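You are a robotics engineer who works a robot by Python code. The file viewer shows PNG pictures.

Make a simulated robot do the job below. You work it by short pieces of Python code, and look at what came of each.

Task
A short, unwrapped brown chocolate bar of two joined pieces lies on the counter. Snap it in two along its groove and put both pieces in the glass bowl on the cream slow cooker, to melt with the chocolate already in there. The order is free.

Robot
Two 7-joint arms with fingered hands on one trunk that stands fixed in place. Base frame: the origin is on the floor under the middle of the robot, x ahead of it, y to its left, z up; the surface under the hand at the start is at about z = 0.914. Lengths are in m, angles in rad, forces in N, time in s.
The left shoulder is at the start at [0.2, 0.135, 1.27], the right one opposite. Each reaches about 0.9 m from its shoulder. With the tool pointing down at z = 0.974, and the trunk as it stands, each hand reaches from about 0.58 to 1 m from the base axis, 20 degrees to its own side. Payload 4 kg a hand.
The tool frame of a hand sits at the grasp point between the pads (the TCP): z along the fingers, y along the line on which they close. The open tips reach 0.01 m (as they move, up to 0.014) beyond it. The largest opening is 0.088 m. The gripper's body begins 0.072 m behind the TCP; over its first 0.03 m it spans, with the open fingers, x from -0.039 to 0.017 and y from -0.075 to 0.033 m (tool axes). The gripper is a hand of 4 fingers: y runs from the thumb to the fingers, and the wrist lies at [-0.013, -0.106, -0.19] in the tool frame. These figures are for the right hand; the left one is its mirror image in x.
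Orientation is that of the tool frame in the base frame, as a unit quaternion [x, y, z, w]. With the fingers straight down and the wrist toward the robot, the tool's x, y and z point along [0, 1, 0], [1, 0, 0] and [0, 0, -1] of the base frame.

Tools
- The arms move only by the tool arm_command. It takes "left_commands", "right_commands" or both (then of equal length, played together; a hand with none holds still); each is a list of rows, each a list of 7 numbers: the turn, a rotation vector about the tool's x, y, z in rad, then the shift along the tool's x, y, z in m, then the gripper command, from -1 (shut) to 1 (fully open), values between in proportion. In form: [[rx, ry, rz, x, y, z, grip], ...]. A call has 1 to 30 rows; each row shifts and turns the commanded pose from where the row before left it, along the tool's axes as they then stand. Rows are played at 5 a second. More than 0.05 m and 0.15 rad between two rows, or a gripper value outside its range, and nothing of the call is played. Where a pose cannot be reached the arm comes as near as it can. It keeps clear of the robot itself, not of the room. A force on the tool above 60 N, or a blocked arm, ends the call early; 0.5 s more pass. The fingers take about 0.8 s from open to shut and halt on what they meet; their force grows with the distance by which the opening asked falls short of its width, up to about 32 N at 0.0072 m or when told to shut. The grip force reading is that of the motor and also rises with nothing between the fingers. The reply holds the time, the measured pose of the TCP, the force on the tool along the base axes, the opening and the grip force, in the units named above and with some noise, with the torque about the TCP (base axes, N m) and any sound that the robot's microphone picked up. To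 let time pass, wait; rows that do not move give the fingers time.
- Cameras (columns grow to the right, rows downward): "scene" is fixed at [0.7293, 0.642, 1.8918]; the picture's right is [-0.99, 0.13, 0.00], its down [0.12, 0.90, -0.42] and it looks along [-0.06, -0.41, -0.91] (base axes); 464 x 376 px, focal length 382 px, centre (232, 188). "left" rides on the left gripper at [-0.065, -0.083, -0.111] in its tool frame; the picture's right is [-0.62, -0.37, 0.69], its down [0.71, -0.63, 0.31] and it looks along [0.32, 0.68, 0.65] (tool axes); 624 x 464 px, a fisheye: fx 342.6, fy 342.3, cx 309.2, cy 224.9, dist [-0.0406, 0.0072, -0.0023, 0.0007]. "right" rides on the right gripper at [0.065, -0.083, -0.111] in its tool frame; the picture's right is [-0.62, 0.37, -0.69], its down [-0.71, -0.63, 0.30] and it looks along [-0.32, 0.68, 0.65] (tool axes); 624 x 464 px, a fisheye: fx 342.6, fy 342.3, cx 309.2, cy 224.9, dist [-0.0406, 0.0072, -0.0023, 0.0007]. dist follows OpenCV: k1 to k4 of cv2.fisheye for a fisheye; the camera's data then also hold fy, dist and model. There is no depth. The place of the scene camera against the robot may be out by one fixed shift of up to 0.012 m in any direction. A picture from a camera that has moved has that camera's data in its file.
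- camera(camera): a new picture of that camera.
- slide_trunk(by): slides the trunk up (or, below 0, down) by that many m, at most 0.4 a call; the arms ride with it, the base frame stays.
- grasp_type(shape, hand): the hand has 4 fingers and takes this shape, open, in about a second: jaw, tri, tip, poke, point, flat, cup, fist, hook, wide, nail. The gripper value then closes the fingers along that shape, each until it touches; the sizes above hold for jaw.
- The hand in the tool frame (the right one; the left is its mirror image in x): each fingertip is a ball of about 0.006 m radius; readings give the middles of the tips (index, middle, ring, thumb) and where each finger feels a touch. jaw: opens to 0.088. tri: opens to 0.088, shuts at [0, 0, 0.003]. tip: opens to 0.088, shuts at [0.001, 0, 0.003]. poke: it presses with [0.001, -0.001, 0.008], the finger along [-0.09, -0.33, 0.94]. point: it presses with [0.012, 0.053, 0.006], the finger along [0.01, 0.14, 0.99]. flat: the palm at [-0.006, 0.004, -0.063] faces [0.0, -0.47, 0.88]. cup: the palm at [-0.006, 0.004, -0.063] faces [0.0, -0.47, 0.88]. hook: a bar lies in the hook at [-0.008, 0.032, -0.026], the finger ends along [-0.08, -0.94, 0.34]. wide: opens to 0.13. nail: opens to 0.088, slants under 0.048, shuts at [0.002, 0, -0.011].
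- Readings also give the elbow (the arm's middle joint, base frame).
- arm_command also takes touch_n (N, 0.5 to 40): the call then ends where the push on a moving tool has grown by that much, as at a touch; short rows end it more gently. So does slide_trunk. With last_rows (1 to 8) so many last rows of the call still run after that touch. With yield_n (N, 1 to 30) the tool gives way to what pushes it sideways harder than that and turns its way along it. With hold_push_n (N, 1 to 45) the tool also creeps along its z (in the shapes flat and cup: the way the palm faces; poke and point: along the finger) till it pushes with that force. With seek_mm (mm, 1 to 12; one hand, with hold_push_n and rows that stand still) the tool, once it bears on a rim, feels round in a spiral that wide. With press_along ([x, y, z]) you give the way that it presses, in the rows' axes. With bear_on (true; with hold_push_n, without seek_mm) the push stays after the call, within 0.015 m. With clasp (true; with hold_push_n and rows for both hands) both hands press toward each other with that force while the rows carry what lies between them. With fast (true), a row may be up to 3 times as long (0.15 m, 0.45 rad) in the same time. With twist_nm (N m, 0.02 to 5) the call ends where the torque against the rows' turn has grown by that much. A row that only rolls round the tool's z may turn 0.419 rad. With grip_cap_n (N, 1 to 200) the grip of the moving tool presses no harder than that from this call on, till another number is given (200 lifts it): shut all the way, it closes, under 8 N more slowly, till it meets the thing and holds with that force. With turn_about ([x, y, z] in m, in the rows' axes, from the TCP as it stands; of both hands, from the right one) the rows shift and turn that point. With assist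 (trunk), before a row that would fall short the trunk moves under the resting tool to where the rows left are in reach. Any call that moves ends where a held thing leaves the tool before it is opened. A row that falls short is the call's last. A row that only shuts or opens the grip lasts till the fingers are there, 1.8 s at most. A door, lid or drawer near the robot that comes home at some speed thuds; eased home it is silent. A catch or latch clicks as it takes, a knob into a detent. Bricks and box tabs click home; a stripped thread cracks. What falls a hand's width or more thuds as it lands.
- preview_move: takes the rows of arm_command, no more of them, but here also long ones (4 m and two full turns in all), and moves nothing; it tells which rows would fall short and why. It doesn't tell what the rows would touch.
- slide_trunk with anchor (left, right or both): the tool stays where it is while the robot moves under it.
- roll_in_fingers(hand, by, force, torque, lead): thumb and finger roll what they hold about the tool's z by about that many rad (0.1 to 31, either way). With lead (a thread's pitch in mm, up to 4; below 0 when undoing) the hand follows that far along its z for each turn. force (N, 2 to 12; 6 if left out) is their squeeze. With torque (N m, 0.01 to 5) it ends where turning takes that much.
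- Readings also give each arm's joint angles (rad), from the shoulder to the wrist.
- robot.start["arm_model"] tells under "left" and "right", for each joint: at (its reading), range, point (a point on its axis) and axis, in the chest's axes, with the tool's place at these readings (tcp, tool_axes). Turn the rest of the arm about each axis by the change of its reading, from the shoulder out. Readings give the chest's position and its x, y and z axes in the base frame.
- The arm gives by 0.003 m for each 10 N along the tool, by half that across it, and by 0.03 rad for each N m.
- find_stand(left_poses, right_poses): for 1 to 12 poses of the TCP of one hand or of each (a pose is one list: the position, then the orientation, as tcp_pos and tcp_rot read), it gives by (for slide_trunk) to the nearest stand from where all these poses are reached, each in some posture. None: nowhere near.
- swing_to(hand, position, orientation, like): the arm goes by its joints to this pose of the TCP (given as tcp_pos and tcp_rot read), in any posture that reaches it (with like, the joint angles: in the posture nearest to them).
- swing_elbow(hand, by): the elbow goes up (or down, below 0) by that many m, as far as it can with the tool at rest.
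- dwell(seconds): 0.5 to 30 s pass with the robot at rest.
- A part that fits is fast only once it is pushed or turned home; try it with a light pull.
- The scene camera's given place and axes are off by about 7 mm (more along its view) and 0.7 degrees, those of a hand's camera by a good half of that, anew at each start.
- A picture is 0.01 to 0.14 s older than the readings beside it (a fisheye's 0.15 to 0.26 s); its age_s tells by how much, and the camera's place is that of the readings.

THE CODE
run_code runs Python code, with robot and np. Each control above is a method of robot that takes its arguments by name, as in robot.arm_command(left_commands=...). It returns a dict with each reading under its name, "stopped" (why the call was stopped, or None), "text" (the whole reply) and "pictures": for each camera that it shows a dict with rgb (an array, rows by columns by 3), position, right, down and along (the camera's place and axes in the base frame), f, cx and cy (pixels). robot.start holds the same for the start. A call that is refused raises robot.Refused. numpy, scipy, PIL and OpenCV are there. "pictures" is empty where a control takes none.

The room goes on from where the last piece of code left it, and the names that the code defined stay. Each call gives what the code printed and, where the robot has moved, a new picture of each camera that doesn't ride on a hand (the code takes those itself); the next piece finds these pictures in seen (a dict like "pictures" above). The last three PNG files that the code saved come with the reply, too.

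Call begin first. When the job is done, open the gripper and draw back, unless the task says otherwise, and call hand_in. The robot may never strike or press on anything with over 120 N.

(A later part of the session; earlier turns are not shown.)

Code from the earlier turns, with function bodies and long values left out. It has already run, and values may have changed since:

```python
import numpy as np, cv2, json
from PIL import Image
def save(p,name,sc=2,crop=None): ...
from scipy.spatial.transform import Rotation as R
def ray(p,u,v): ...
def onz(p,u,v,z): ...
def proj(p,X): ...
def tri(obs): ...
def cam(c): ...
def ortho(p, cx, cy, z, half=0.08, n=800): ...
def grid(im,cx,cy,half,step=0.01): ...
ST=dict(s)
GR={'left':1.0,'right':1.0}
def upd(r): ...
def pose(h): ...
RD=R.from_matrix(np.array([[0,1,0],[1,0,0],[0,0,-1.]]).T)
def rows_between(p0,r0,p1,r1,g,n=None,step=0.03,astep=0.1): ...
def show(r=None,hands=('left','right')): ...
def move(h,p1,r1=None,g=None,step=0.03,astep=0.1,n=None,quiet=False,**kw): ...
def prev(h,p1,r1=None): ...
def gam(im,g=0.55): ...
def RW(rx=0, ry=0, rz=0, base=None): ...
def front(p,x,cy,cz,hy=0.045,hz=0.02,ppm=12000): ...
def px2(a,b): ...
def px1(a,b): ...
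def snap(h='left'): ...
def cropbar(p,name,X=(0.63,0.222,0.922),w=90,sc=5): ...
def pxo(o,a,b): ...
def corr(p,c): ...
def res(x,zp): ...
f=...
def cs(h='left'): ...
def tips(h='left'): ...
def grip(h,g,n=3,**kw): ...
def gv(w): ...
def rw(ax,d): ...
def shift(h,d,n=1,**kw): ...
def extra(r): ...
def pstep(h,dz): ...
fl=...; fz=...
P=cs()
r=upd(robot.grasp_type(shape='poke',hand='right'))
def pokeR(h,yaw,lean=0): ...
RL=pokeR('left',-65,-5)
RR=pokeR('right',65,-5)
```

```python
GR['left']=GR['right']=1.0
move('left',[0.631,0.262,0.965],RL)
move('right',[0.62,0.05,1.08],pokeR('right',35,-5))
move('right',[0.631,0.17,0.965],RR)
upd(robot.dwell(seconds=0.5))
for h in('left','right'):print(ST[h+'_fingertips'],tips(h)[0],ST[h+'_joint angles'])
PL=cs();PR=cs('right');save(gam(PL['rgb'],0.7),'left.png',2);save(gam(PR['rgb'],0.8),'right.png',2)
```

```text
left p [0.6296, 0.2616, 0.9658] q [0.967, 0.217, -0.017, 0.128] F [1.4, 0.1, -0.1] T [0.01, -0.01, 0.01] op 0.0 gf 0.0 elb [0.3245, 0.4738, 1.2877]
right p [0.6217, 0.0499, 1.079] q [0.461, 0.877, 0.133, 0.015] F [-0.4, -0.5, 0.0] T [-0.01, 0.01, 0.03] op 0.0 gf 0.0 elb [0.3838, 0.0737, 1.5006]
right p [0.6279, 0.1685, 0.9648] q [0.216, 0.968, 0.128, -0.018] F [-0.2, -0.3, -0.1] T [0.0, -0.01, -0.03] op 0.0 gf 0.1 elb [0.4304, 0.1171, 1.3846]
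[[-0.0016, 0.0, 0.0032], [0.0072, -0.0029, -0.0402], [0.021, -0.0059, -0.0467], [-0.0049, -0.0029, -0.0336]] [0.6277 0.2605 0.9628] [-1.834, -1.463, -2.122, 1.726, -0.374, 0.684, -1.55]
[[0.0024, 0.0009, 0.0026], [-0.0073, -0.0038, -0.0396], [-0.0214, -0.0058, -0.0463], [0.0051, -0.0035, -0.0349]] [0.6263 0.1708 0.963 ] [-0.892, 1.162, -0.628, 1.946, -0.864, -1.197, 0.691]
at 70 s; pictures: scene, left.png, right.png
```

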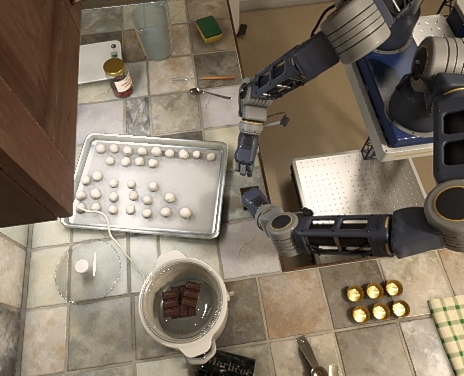

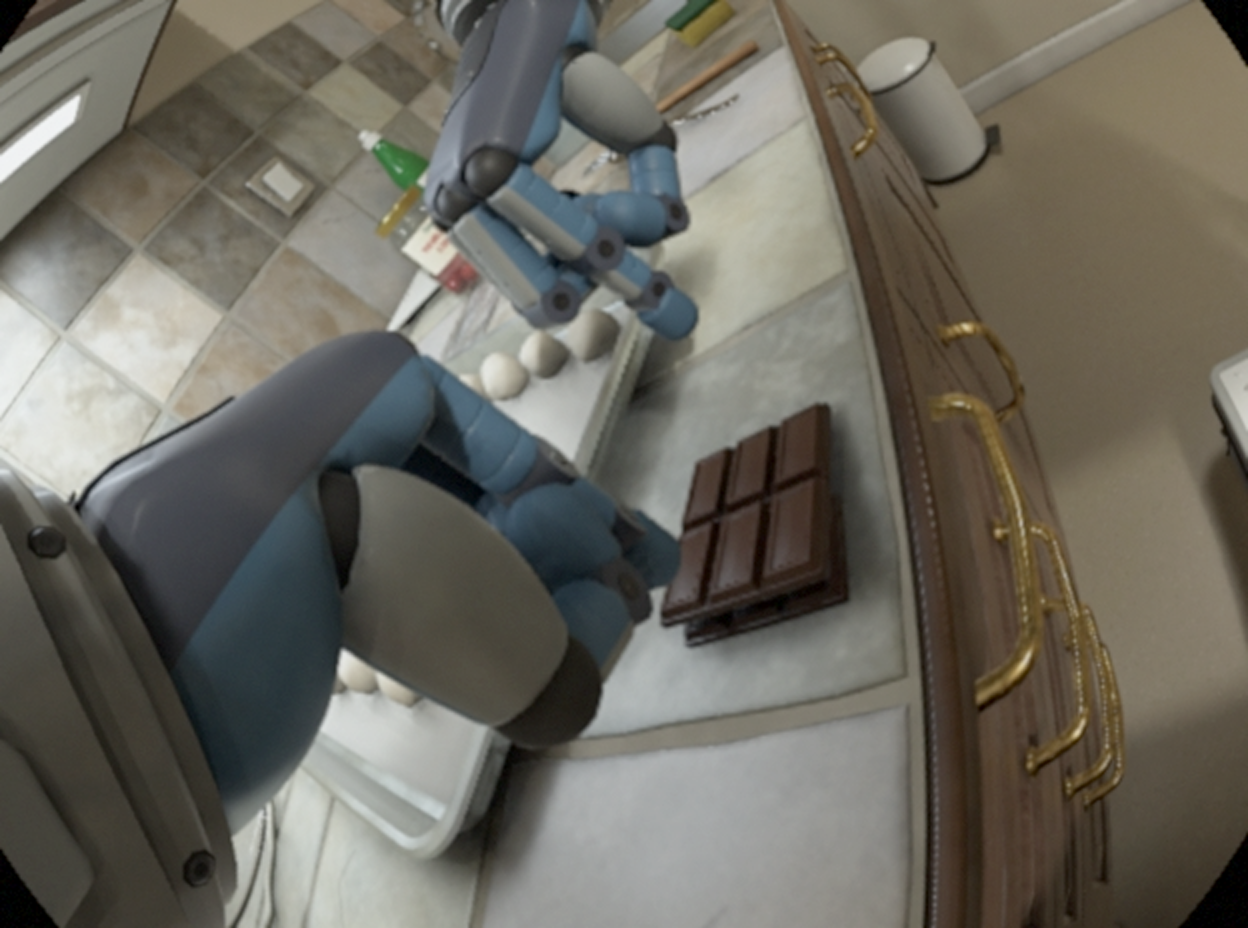

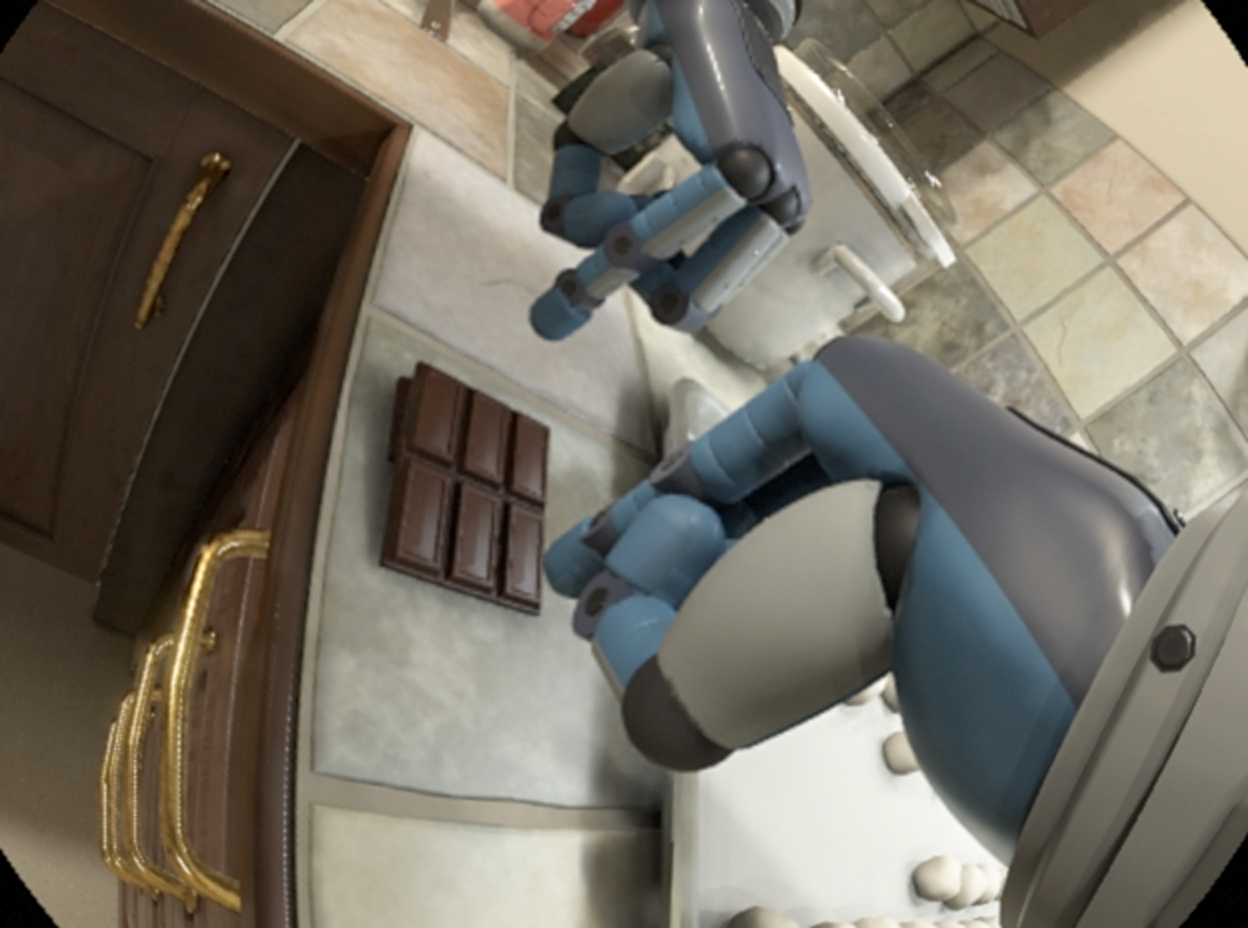

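```python
def tipto(h,X,Rr,**kw):
    for i in range(2):
        p,r=pose(h);t=np.array(ST[h+'_fingertips'][0])
        move(h,np.array(X)-Rr.apply(t),Rr,quiet=True,**kw);upd(robot.dwell(seconds=0.5))
    print(h,tips(h)[0],ST[h+'_force'],ST[h+'_joint angles'])
tipto('left',[0.631,0.2485,0.943],RL)
tipto('right',[0.631,0.1945,0.935],RR)
def overlay(p,pts,name,crop,sc=4):
    im=cv2.resize(gam(p['rgb'],0.7)[crop[1]:crop[3],crop[0]:crop[2]],None,fx=sc,fy=sc,interpolation=cv2.INTER_CUBIC)
    for u,v in proj(p,np.array(pts)):
        cv2.circle(im,(int((u-crop[0]+.5)*sc),int((v-crop[1]+.5)*sc)),3,(255,0,0),-1)
    Image.fromarray(im).save(name)
XB=f.x[6:].reshape(-1,3)
PL=cs();PR=cs('right')
tp=[tips('left')[0],tips('right')[0]]
overlay(PL,[*XB,*tp],'a.png',(240,130,460,370));overlay(PR,[*XB,*tp],'b.png',(160,130,380,370))
```

```text
left [0.6286 0.2498 0.9451] [-0.6, -0.3, 1.3] [-1.916, -1.443, -2.248, 1.705, -0.183, 0.618, -1.731]
right [0.6324 0.1949 0.9353] [0.1, -0.3, -0.2] [-0.895, 1.244, -0.586, 1.848, -0.803, -1.173, 0.691]
at 76 s; pictures: scene, a.png, b.png
```

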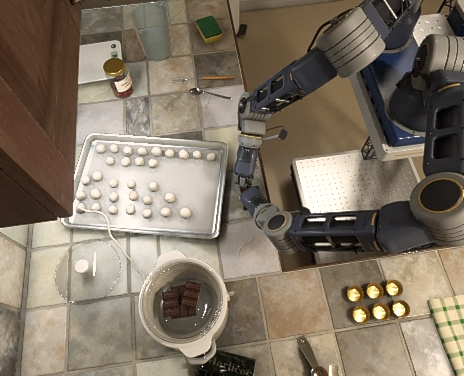

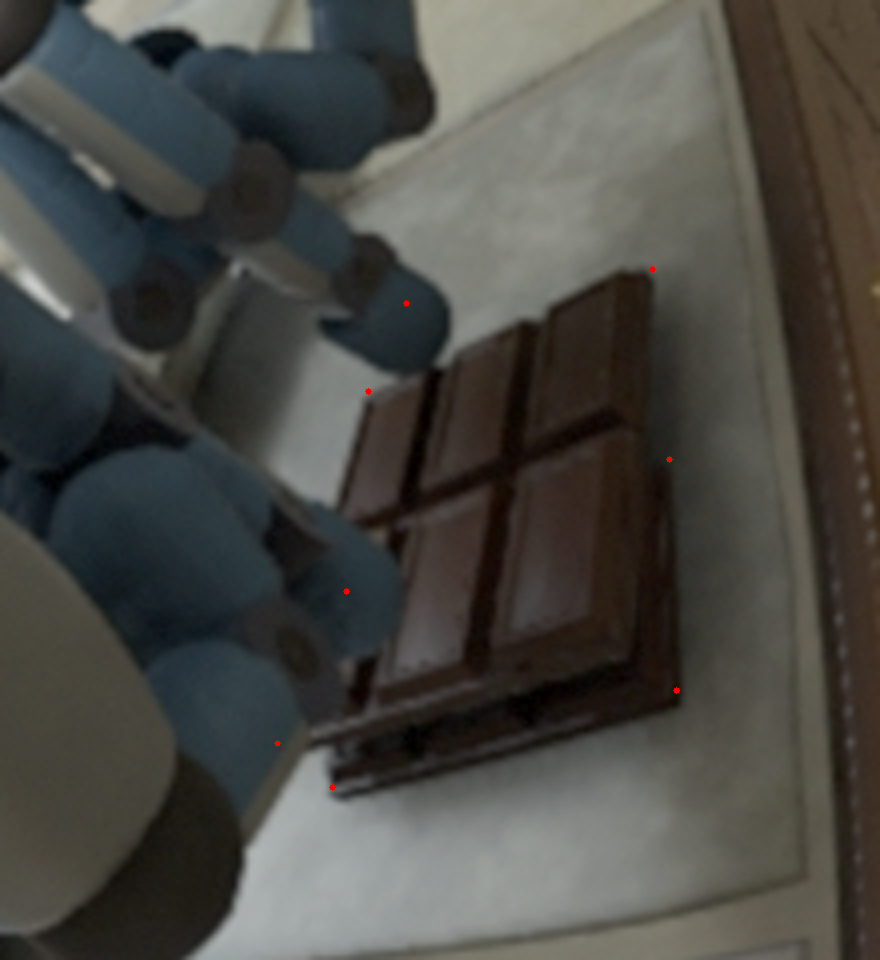

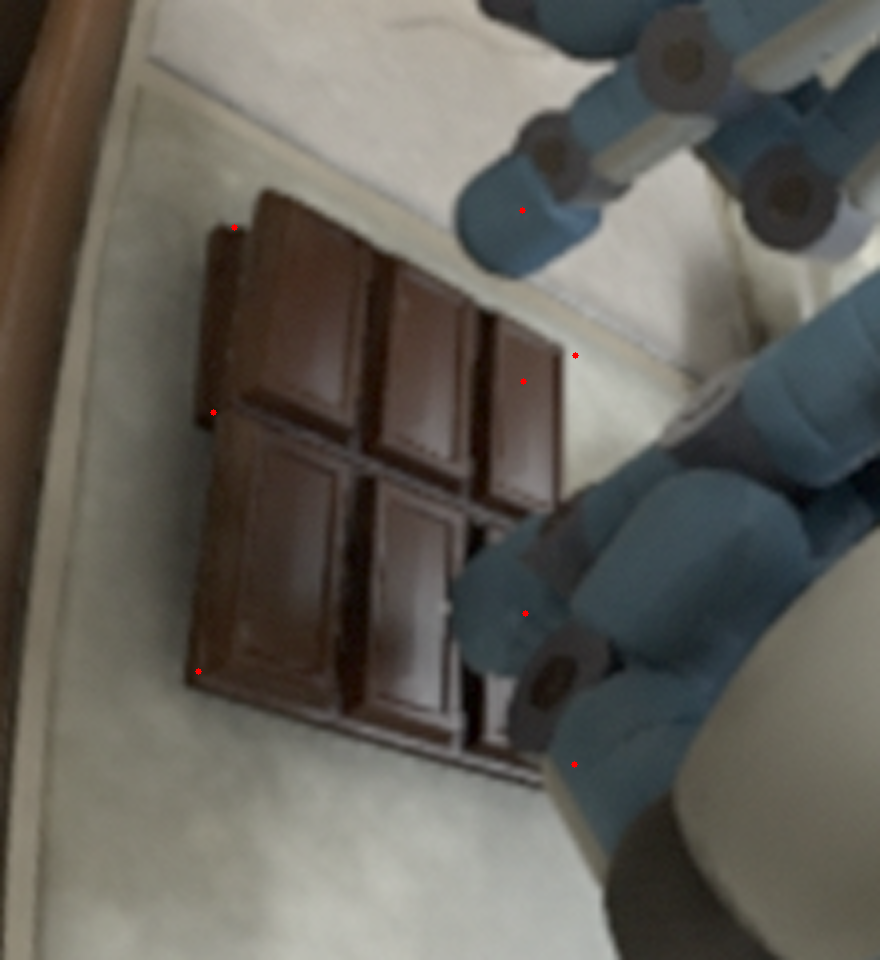

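```python
shift('right',[-0.001,0,-0.0048],n=3)
r=shift('left',[0.0015,0,-0.016],n=12,touch_n=3)
r=upd(robot.dwell(seconds=0.6))
for h in('left','right'):print(tips(h)[0],r.get(h+'_mean force'),r[h+'_force'],r.get(h+'_touch'))
PL=cs();PR=cs('right')
save(gam(PL['rgb'],0.7),'a.png',4,(240,130,460,370));save(gam(PR['rgb'],0.7),'b.png',4,(160,130,380,370))
```

```text
right p [0.6325, 0.1925, 0.9319] q [0.215, 0.967, 0.132, -0.018] F [-0.3, 0.7, 0.6] T [-0.03, -0.02, 0.0] op 0.0 gf 0.1 elb [0.4383, 0.1297, 1.3571]
STOPPED stopped in row 12 (left hand): the force on the tool changed by as much as was asked; the commanded pose now lies on the row's line, as far along as the tool got
left p [0.6312, 0.2507, 0.9325] q [0.967, 0.218, -0.021, 0.132] F [0.7, 0.2, 0.8] T [-0.01, 0.01, 0.0] op 0.0 gf 0.0 elb [0.3506, 0.4659, 1.2912]
[0.6273 0.2514 0.9309] [0.09, -0.22, 0.81] [-0.7, -0.7, -0.1] [[-0.0022, -0.0012, 0.0069], None, None, None]
[0.6311 0.1933 0.9312] [-0.19, 0.15, 0.97] [-1.5, -0.6, 1.2] [[0.0032, 0.0015, 0.0087], None, None, None]
at 82 s; pictures: scene, a.png, b.png
```

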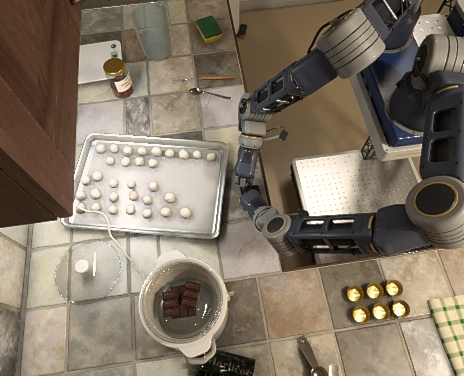

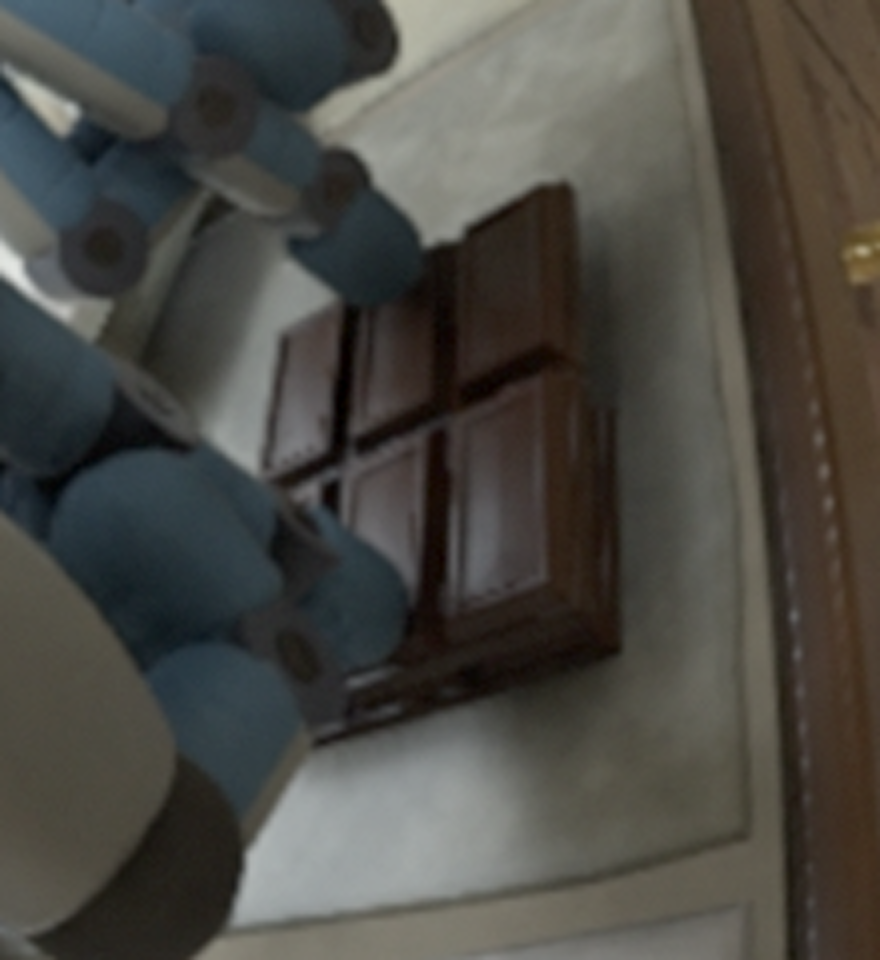

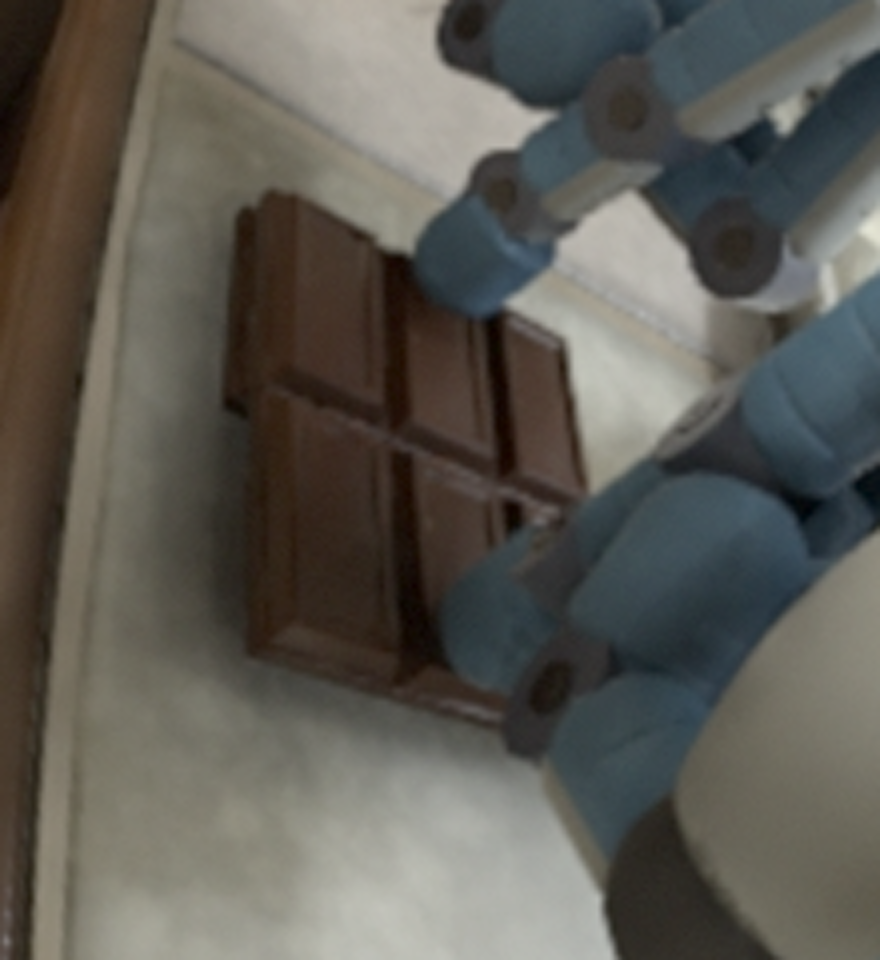

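```python
shift('left',[0,0,0.003],n=2);shift('left',[0.002,-0.0025,0],n=2);shift('left',[0,0,-0.002],n=2)
def pstep2(dl,dr):
    c={}
    for h,d in(('left',dl),('right',dr)):
        p,r=pose(h);w=r.inv().apply([0,0,-1.]);v=w*np.array([0.28,0.28,0.43]);v*=d/(v@w)
        c[h+'_commands']=[[0,0,0,*map(float,v),1.0]]+[[0,0,0,0,0,0,1.0]]*3
    rr=upd(robot.arm_command(**c))
    print(' | '.join('%s F%s'%(tips(h)[0],np.round(rr.get(h+'_mean force',rr[h+'_force']),1)) for h in('left','right')),rr['stopped'],{k:v for k,v in extra(rr).items() if 'touch' not in k})
    return rr
def fzs(r): return [r.get(h+'_mean force',r[h+'_force'])[2] for h in('left','right')]
r=pstep2(0,0.001)
for i in range(5): r=pstep2(0.0016,0.0014)
PL=cs();PR=cs('right')
save(gam(PL['rgb'],0.7),'a.png',4,(240,130,460,370));save(gam(PR['rgb'],0.7),'b.png',4,(160,130,380,370))
```

```text
left p [0.6315, 0.252, 0.9344] q [0.967, 0.218, -0.021, 0.132] F [-0.5, 0.8, -0.9] T [-0.01, 0.0, -0.03] op 0.0 gf 0.0 elb [0.3506, 0.4613, 1.2946]
left p [0.6331, 0.2486, 0.9367] q [0.967, 0.218, -0.021, 0.132] F [-0.3, 0.8, -0.7] T [-0.02, -0.02, 0.0] op 0.0 gf 0.1 elb [0.3493, 0.4635, 1.2934]
left p [0.6341, 0.2476, 0.9351] q [0.967, 0.218, -0.021, 0.132] F [-0.9, -0.4, -0.3] T [0.02, 0.0, 0.0] op 0.0 gf 0.2 elb [0.3546, 0.4643, 1.289]
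[0.633  0.2453 0.9323] F[ 0.  -0.1  0.7] | [0.6308 0.196  0.9311] F[-0.2 -0.6  0.7] None {}
[0.6331 0.2451 0.9322] F[ 0.2 -0.3  5.8] | [0.6318 0.1953 0.9291] F[-0.9  0.4  4.9] None {}
[0.6321 0.2476 0.9315] F[-0.1 -0.4  7. ] | [0.6313 0.1939 0.9307] F[0.  0.9 6.1] None {}
[0.6327 0.2467 0.9324] F[-1.4 -1.8  9.6] | [0.6315 0.194  0.9305] F[-0.1  1.4  8.9] None {}
[0.6327 0.2479 0.9306] F[-1.8 -0.6 14.9] | [0.6316 0.1941 0.9309] F[-1.2 -0.6 12.1] None {}
[0.6325 0.2479 0.932 ] F[-0.7  0.  16.9] | [0.6317 0.1939 0.9304] F[-1.9 -0.1 14.4] None {}
at 92 s; pictures: scene, a.png, b.png
```

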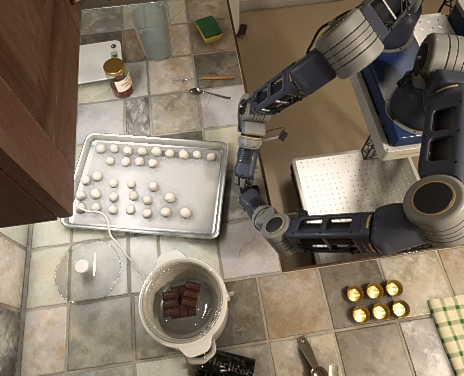

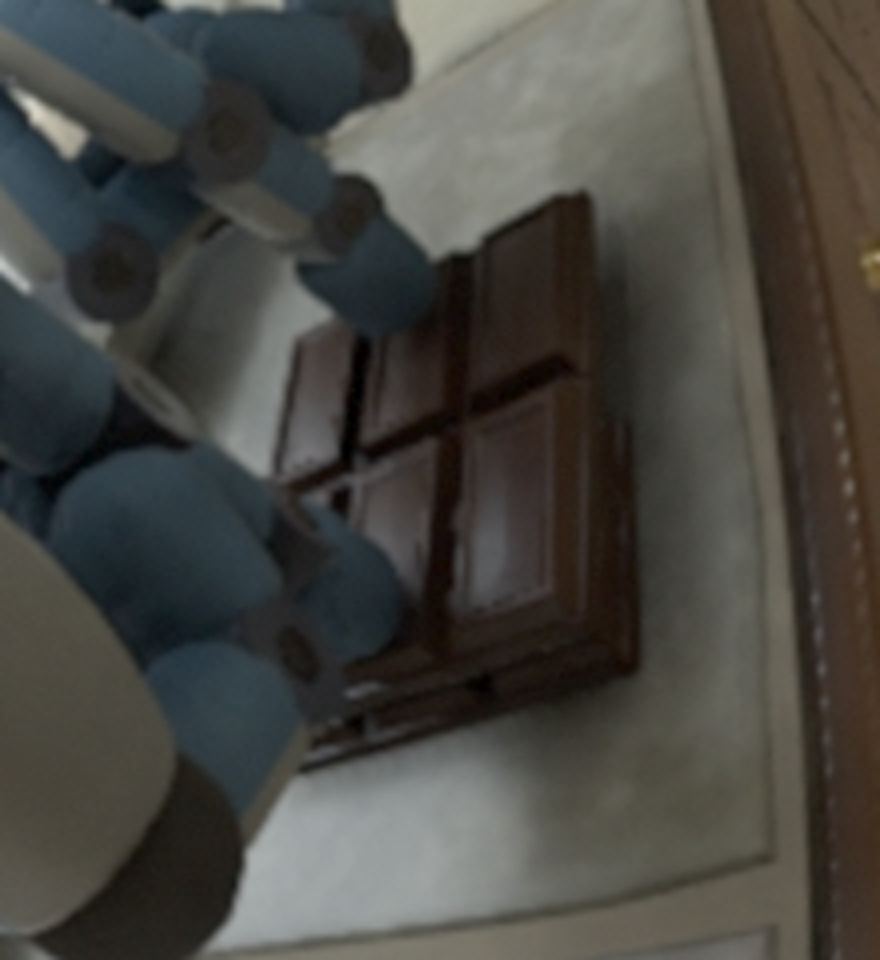

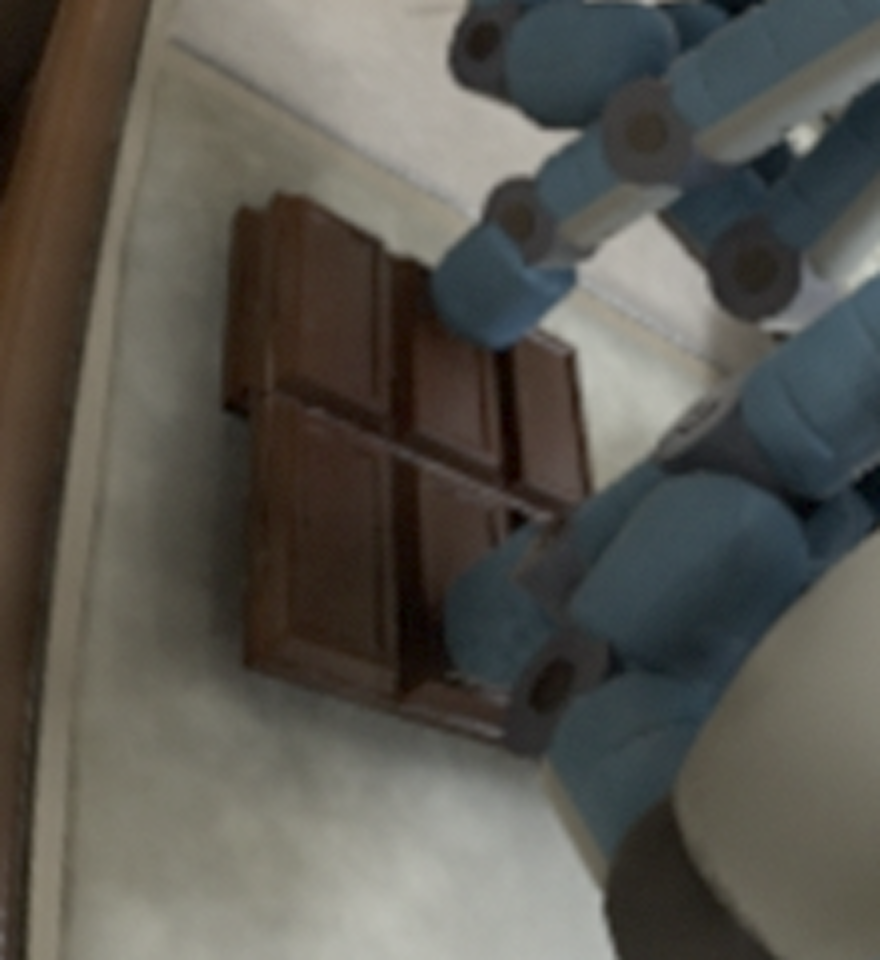

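```python
last=fzs(r)
for i in range(12):
    r=pstep2(0.0012,0.0012);F=fzs(r)
    if r['stopped'] or F[1]<last[1]-2.5 or F[1]>36 or F[0]>46 or any('sound' in k for k in r):break
    last=F
PL=cs();PR=cs('right')
save(gam(PL['rgb'],0.7),'a.png',4,(240,130,460,370));save(gam(PR['rgb'],0.7),'b.png',4,(160,130,380,370))
```

```text
[0.633  0.2481 0.9302] F[-2.7  3.4 19.6] | [0.6313 0.1953 0.9292] F[-4.7 -4.7 17.7] None {}
[0.6333 0.2462 0.9305] F[-4.   4.6 23.2] | [0.6312 0.1953 0.9293] F[-4.7 -6.  20.3] None {}
[0.6323 0.2457 0.9304] F[-5.1  5.4 25.6] | [0.6314 0.1954 0.9294] F[-5.  -7.1 22.1] None {}
[0.6324 0.2455 0.9307] F[-6.   5.5 28.6] | [0.6315 0.1954 0.9289] F[-4.9 -7.  25.9] None {}
[0.6325 0.2454 0.9305] F[-6.2  5.7 32. ] | [0.631  0.1941 0.9293] F[-5.6 -7.5 28.2] None {}
[0.6326 0.2453 0.9305] F[-6.7  5.5 34.4] | [0.6316 0.1939 0.9302] F[-5.9 -7.7 29.9] None {}
[0.6324 0.2455 0.9305] F[-6.2  5.9 36.4] | [0.631  0.1944 0.9287] F[-5.8 -6.7 32.1] None {}
[0.6323 0.2455 0.9306] F[-4.7  6.3 38.2] | [0.6315 0.1937 0.9305] F[-6.2 -7.7 34.4] None {}
[0.6321 0.247  0.9313] F[-6.7  5.4 40.6] | [0.6313 0.1934 0.9304] F[-4.9 -7.7 36.3] None {}
at 104 s; pictures: scene, a.png, b.png
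```

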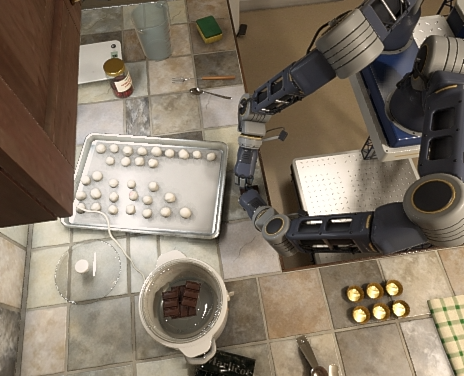

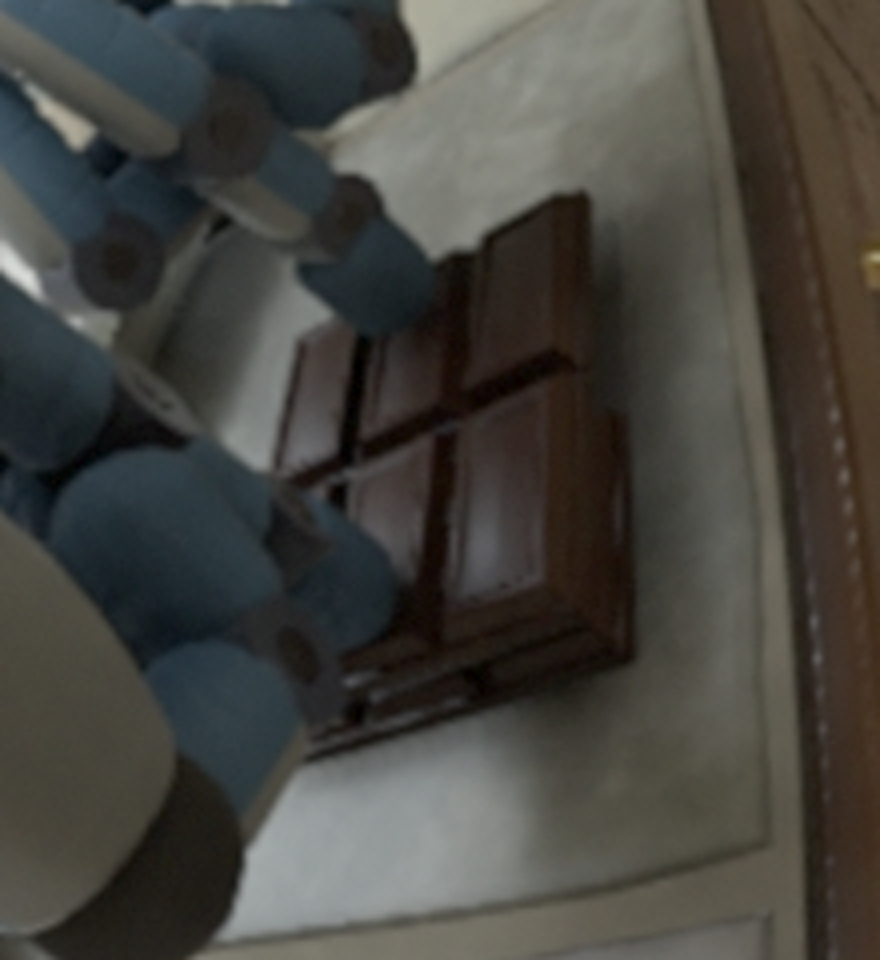

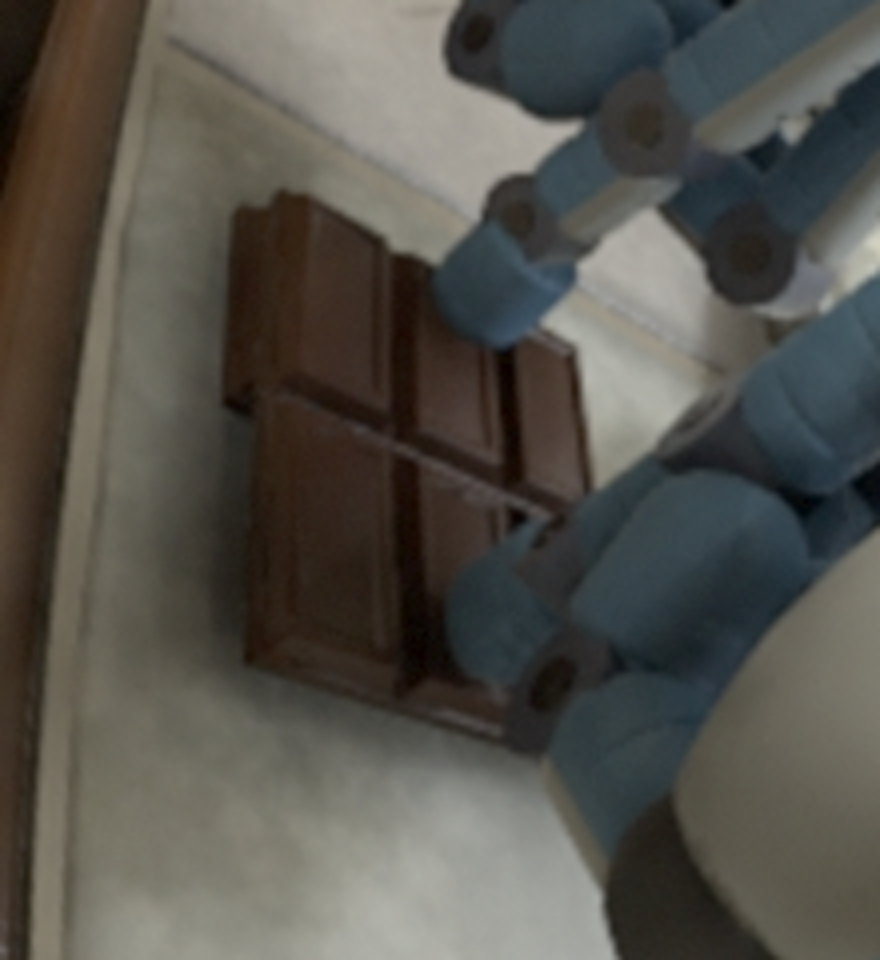

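```python
last=fzs(r)
r=pstep2(0.0,0.002);last=fzs(r)
for i in range(7):
    r=pstep2(0.001,0.001);F=fzs(r)
    if r['stopped'] or F[1]<last[1]-2.5 or F[1]>45.5 or F[0]>51 or any('sound' in k for k in r):break
    last=F
PL=cs();PR=cs('right')
save(gam(PL['rgb'],0.7),'a.png',4,(240,130,460,370));save(gam(PR['rgb'],0.7),'b.png',4,(160,130,380,370))
```

```text
[0.6322 0.2469 0.9317] F[-6.6  5.5 41.5] | [0.6323 0.194  0.929 ] F[-5.7 -7.7 38.2] None {}
[0.6327 0.2452 0.9314] F[-7.2  6.  44.9] | [0.6322 0.1938 0.9288] F[-5.3 -7.4 40. ] None {}
[0.6327 0.2451 0.9313] F[-5.6  6.  47.3] | [0.6327 0.1942 0.9282] F[-5.5 -8.3 42.4] None {}
[0.6329 0.2449 0.9315] F[-5.4  6.4 49.2] | [0.6327 0.1942 0.928 ] F[-5.8 -8.2 43.9] None {}
[0.6329 0.2448 0.9316] F[-5.6  6.3 51.4] | [0.6329 0.1943 0.9289] F[-6.3 -8.  46.4] None {}
at 111 s; pictures: scene, a.png, b.png
```

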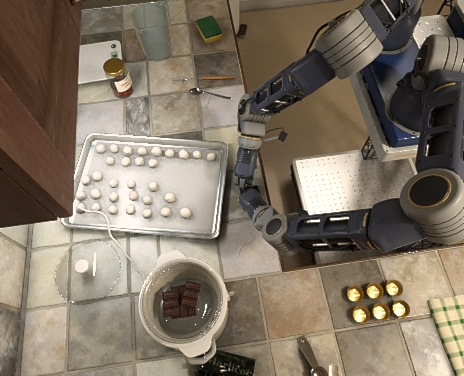

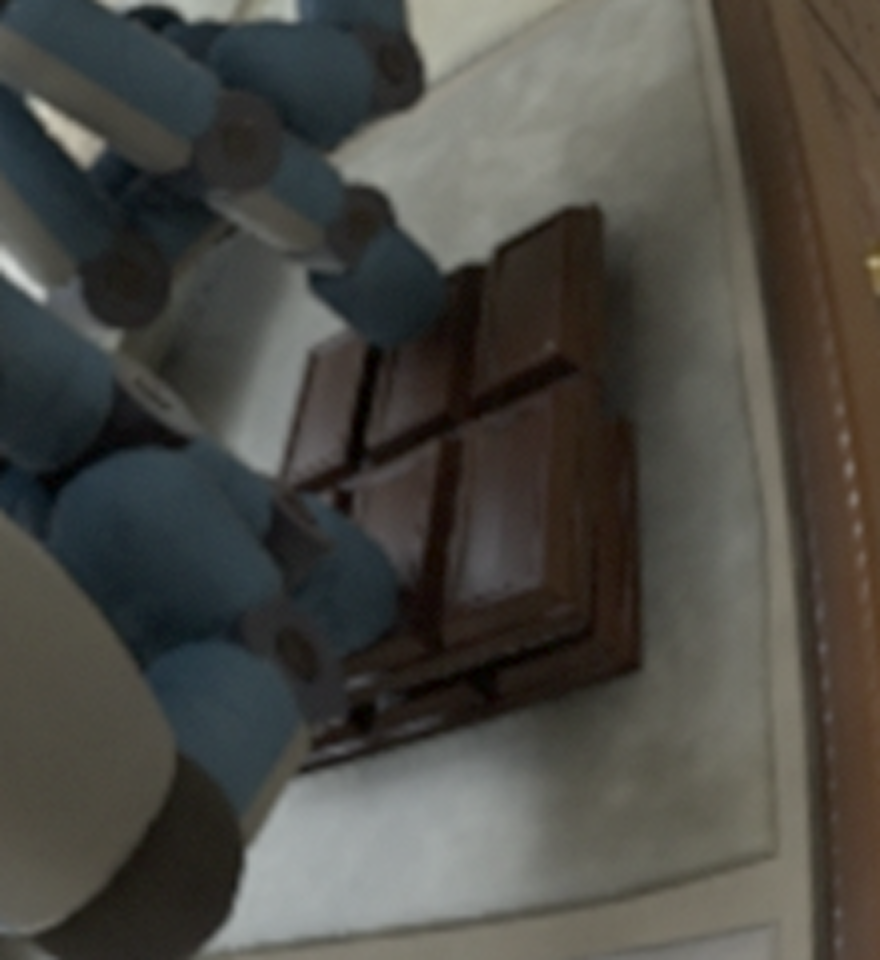

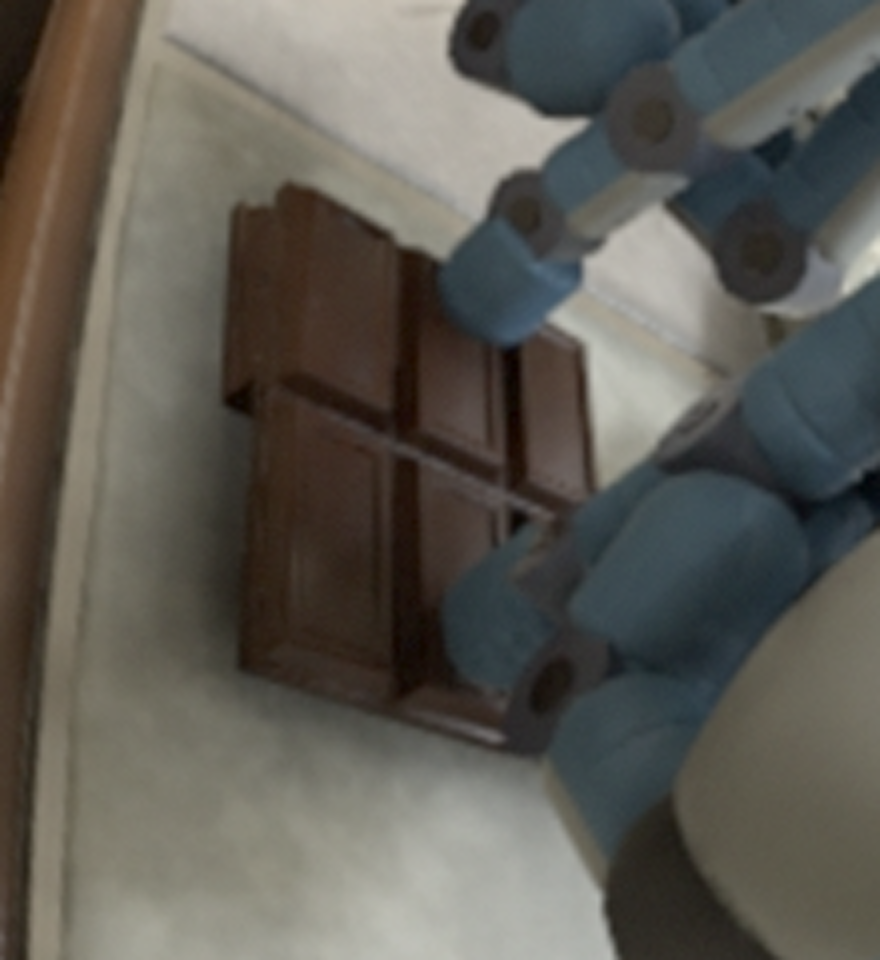

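```python
c={}
for h,d in(('left',0.0255),('right',0.0265)):
    p,r=pose(h);w=r.inv().apply([0,0,-1.]);v=w*np.array([0.28,0.28,0.43]);v*=-d/(v@w)/14
    up=-w*0.004
    c[h+'_commands']=[[0,0,0,*map(float,v),1.0]]*14+[[0,0,0,*map(float,up),1.0]]*8
r=upd(robot.arm_command(**c));show(r);print(extra(r))
PL=cs();PR=cs('right')
save(gam(PL['rgb'],0.7),'a.png',4,(260,130,480,370));save(gam(PR['rgb'],0.7),'b.png',4,(140,130,360,370))
```

```text
left p [0.6345, 0.2485, 0.9677] q [0.967, 0.217, -0.021, 0.132] F [0.0, 0.2, -1.4] T [-0.01, 0.0, 0.0] op 0.0 gf 0.1 elb [0.3568, 0.4557, 1.3316]
right p [0.6346, 0.1934, 0.9668] q [0.215, 0.968, 0.129, -0.016] F [-0.1, -0.5, 0.4] T [-0.02, 0.01, 0.0] op 0.0 gf 0.1 elb [0.428, 0.1182, 1.3882]
{}
at 117 s; pictures: scene, a.png, b.png
```

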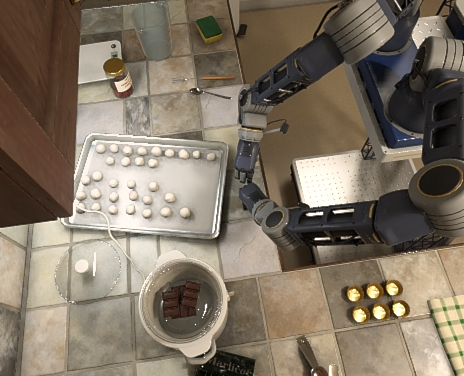

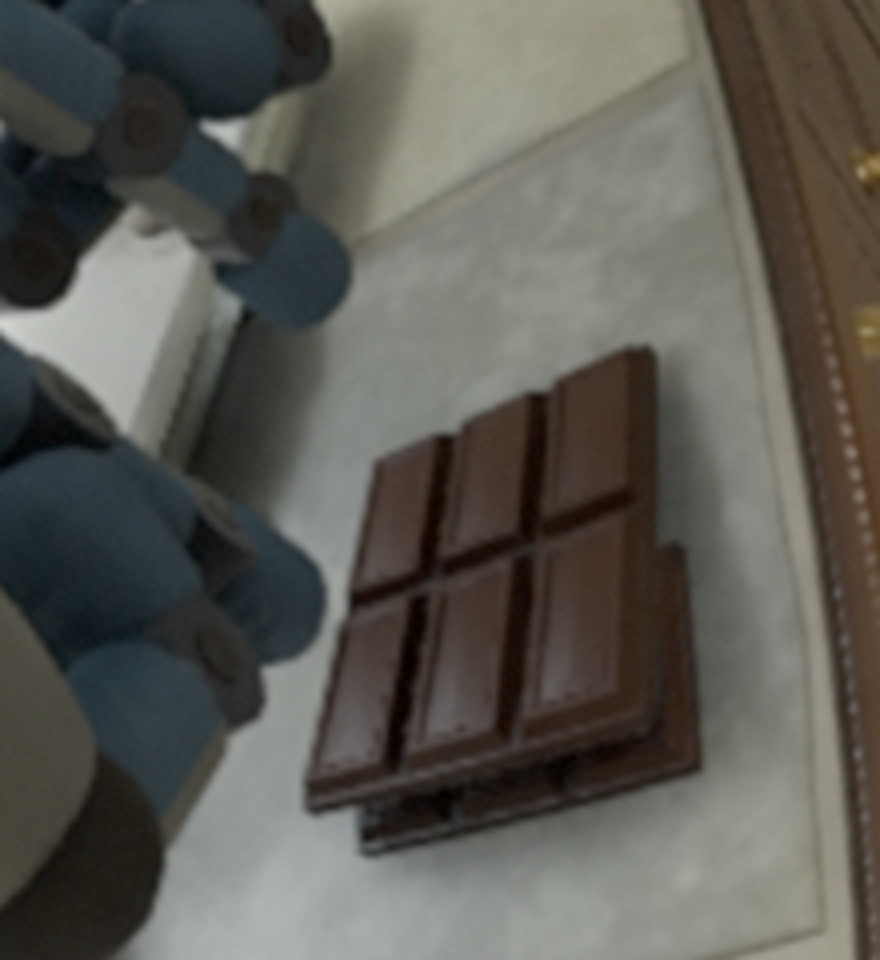

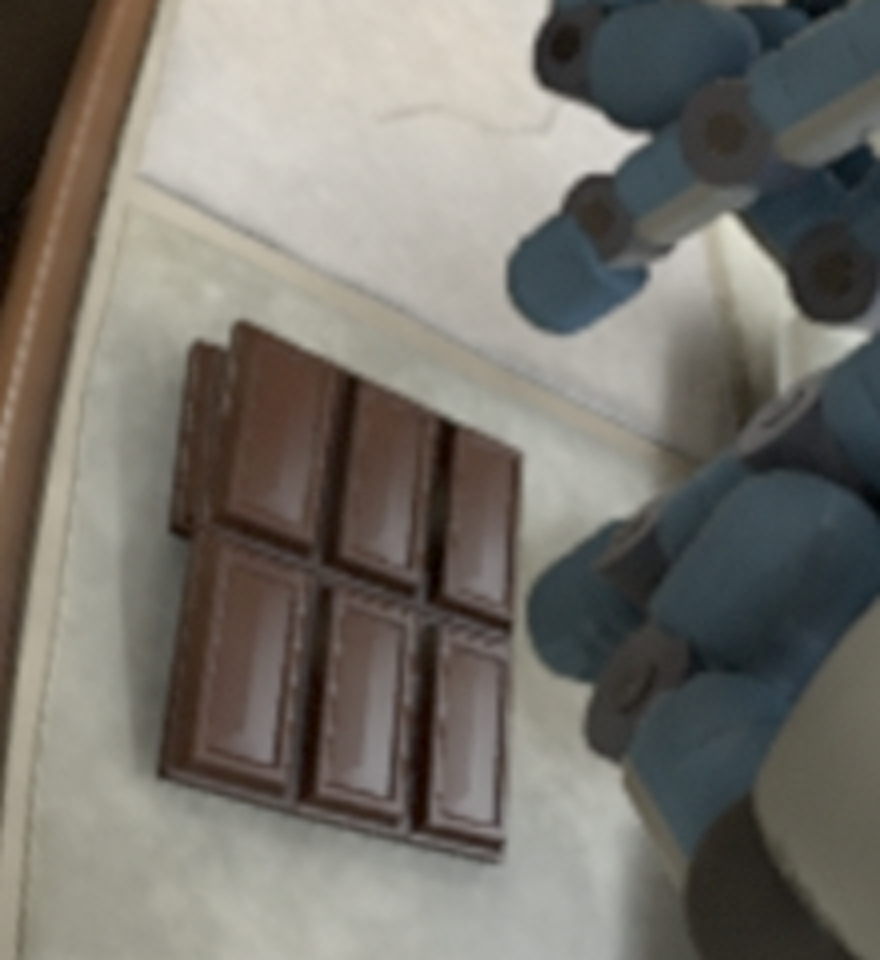

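```python
move('right',[0.62,0.06,1.04],pokeR('right',50,-5))
move('left',[0.625,0.26,1.0],RW(rz=-30))
upd(robot.grasp_type(shape='jaw',hand='left'));upd(robot.grasp_type(shape='jaw',hand='right'))
RG=rw('x',9)*RD
move('left',[0.632,0.236,0.965],RG,g=gv(0.075))
upd(robot.dwell(seconds=0.8));print(ST['left_fingertips'],tips(),ST['left_joint angles'])
PL=cs();save(gam(PL['rgb'],0.7),'left.png',2)
Image.fromarray(gam(grid(ortho(PL,0.63,0.222,0.9225,0.05),0.63,0.222,0.05),0.7)).save('a.png')
```

```text
right p [0.6177, 0.0596, 1.041] q [0.341, 0.931, 0.132, -0.002] F [-0.3, 0.2, 0.2] T [-0.03, -0.03, -0.02] op 0.0 gf 0.0 elb [0.4272, 0.0709, 1.4625]
left p [0.6244, 0.2607, 1.0006] q [0.866, 0.501, 0.003, -0.002] F [0.8, -0.3, -0.4] T [0.02, 0.03, 0.0] op 0.0 gf 0.1 elb [0.357, 0.4125, 1.4409]
left p [0.633, 0.2376, 0.9638] q [0.706, 0.704, 0.055, -0.055] F [1.0, 0.3, -0.9] T [0.02, 0.07, -0.02] op 0.0767 gf 0.1 elb [0.3939, 0.4231, 1.369]
[[-0.005, 0.0385, 0.0053], [0.0092, 0.0441, 0.0037], [0.0239, 0.0432, 0.0005], [0.0002, -0.043, 0.0031]] [[0.6717 0.2332 0.9578]
 [0.6774 0.2469 0.9616]
 [0.6765 0.2609 0.967 ]
 [0.5902 0.2384 0.9608]] [-2.084, -1.227, -2.22, 2.276, 0.56, -0.909, -1.478]
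at 126 s; pictures: scene, left.png, a.png
```

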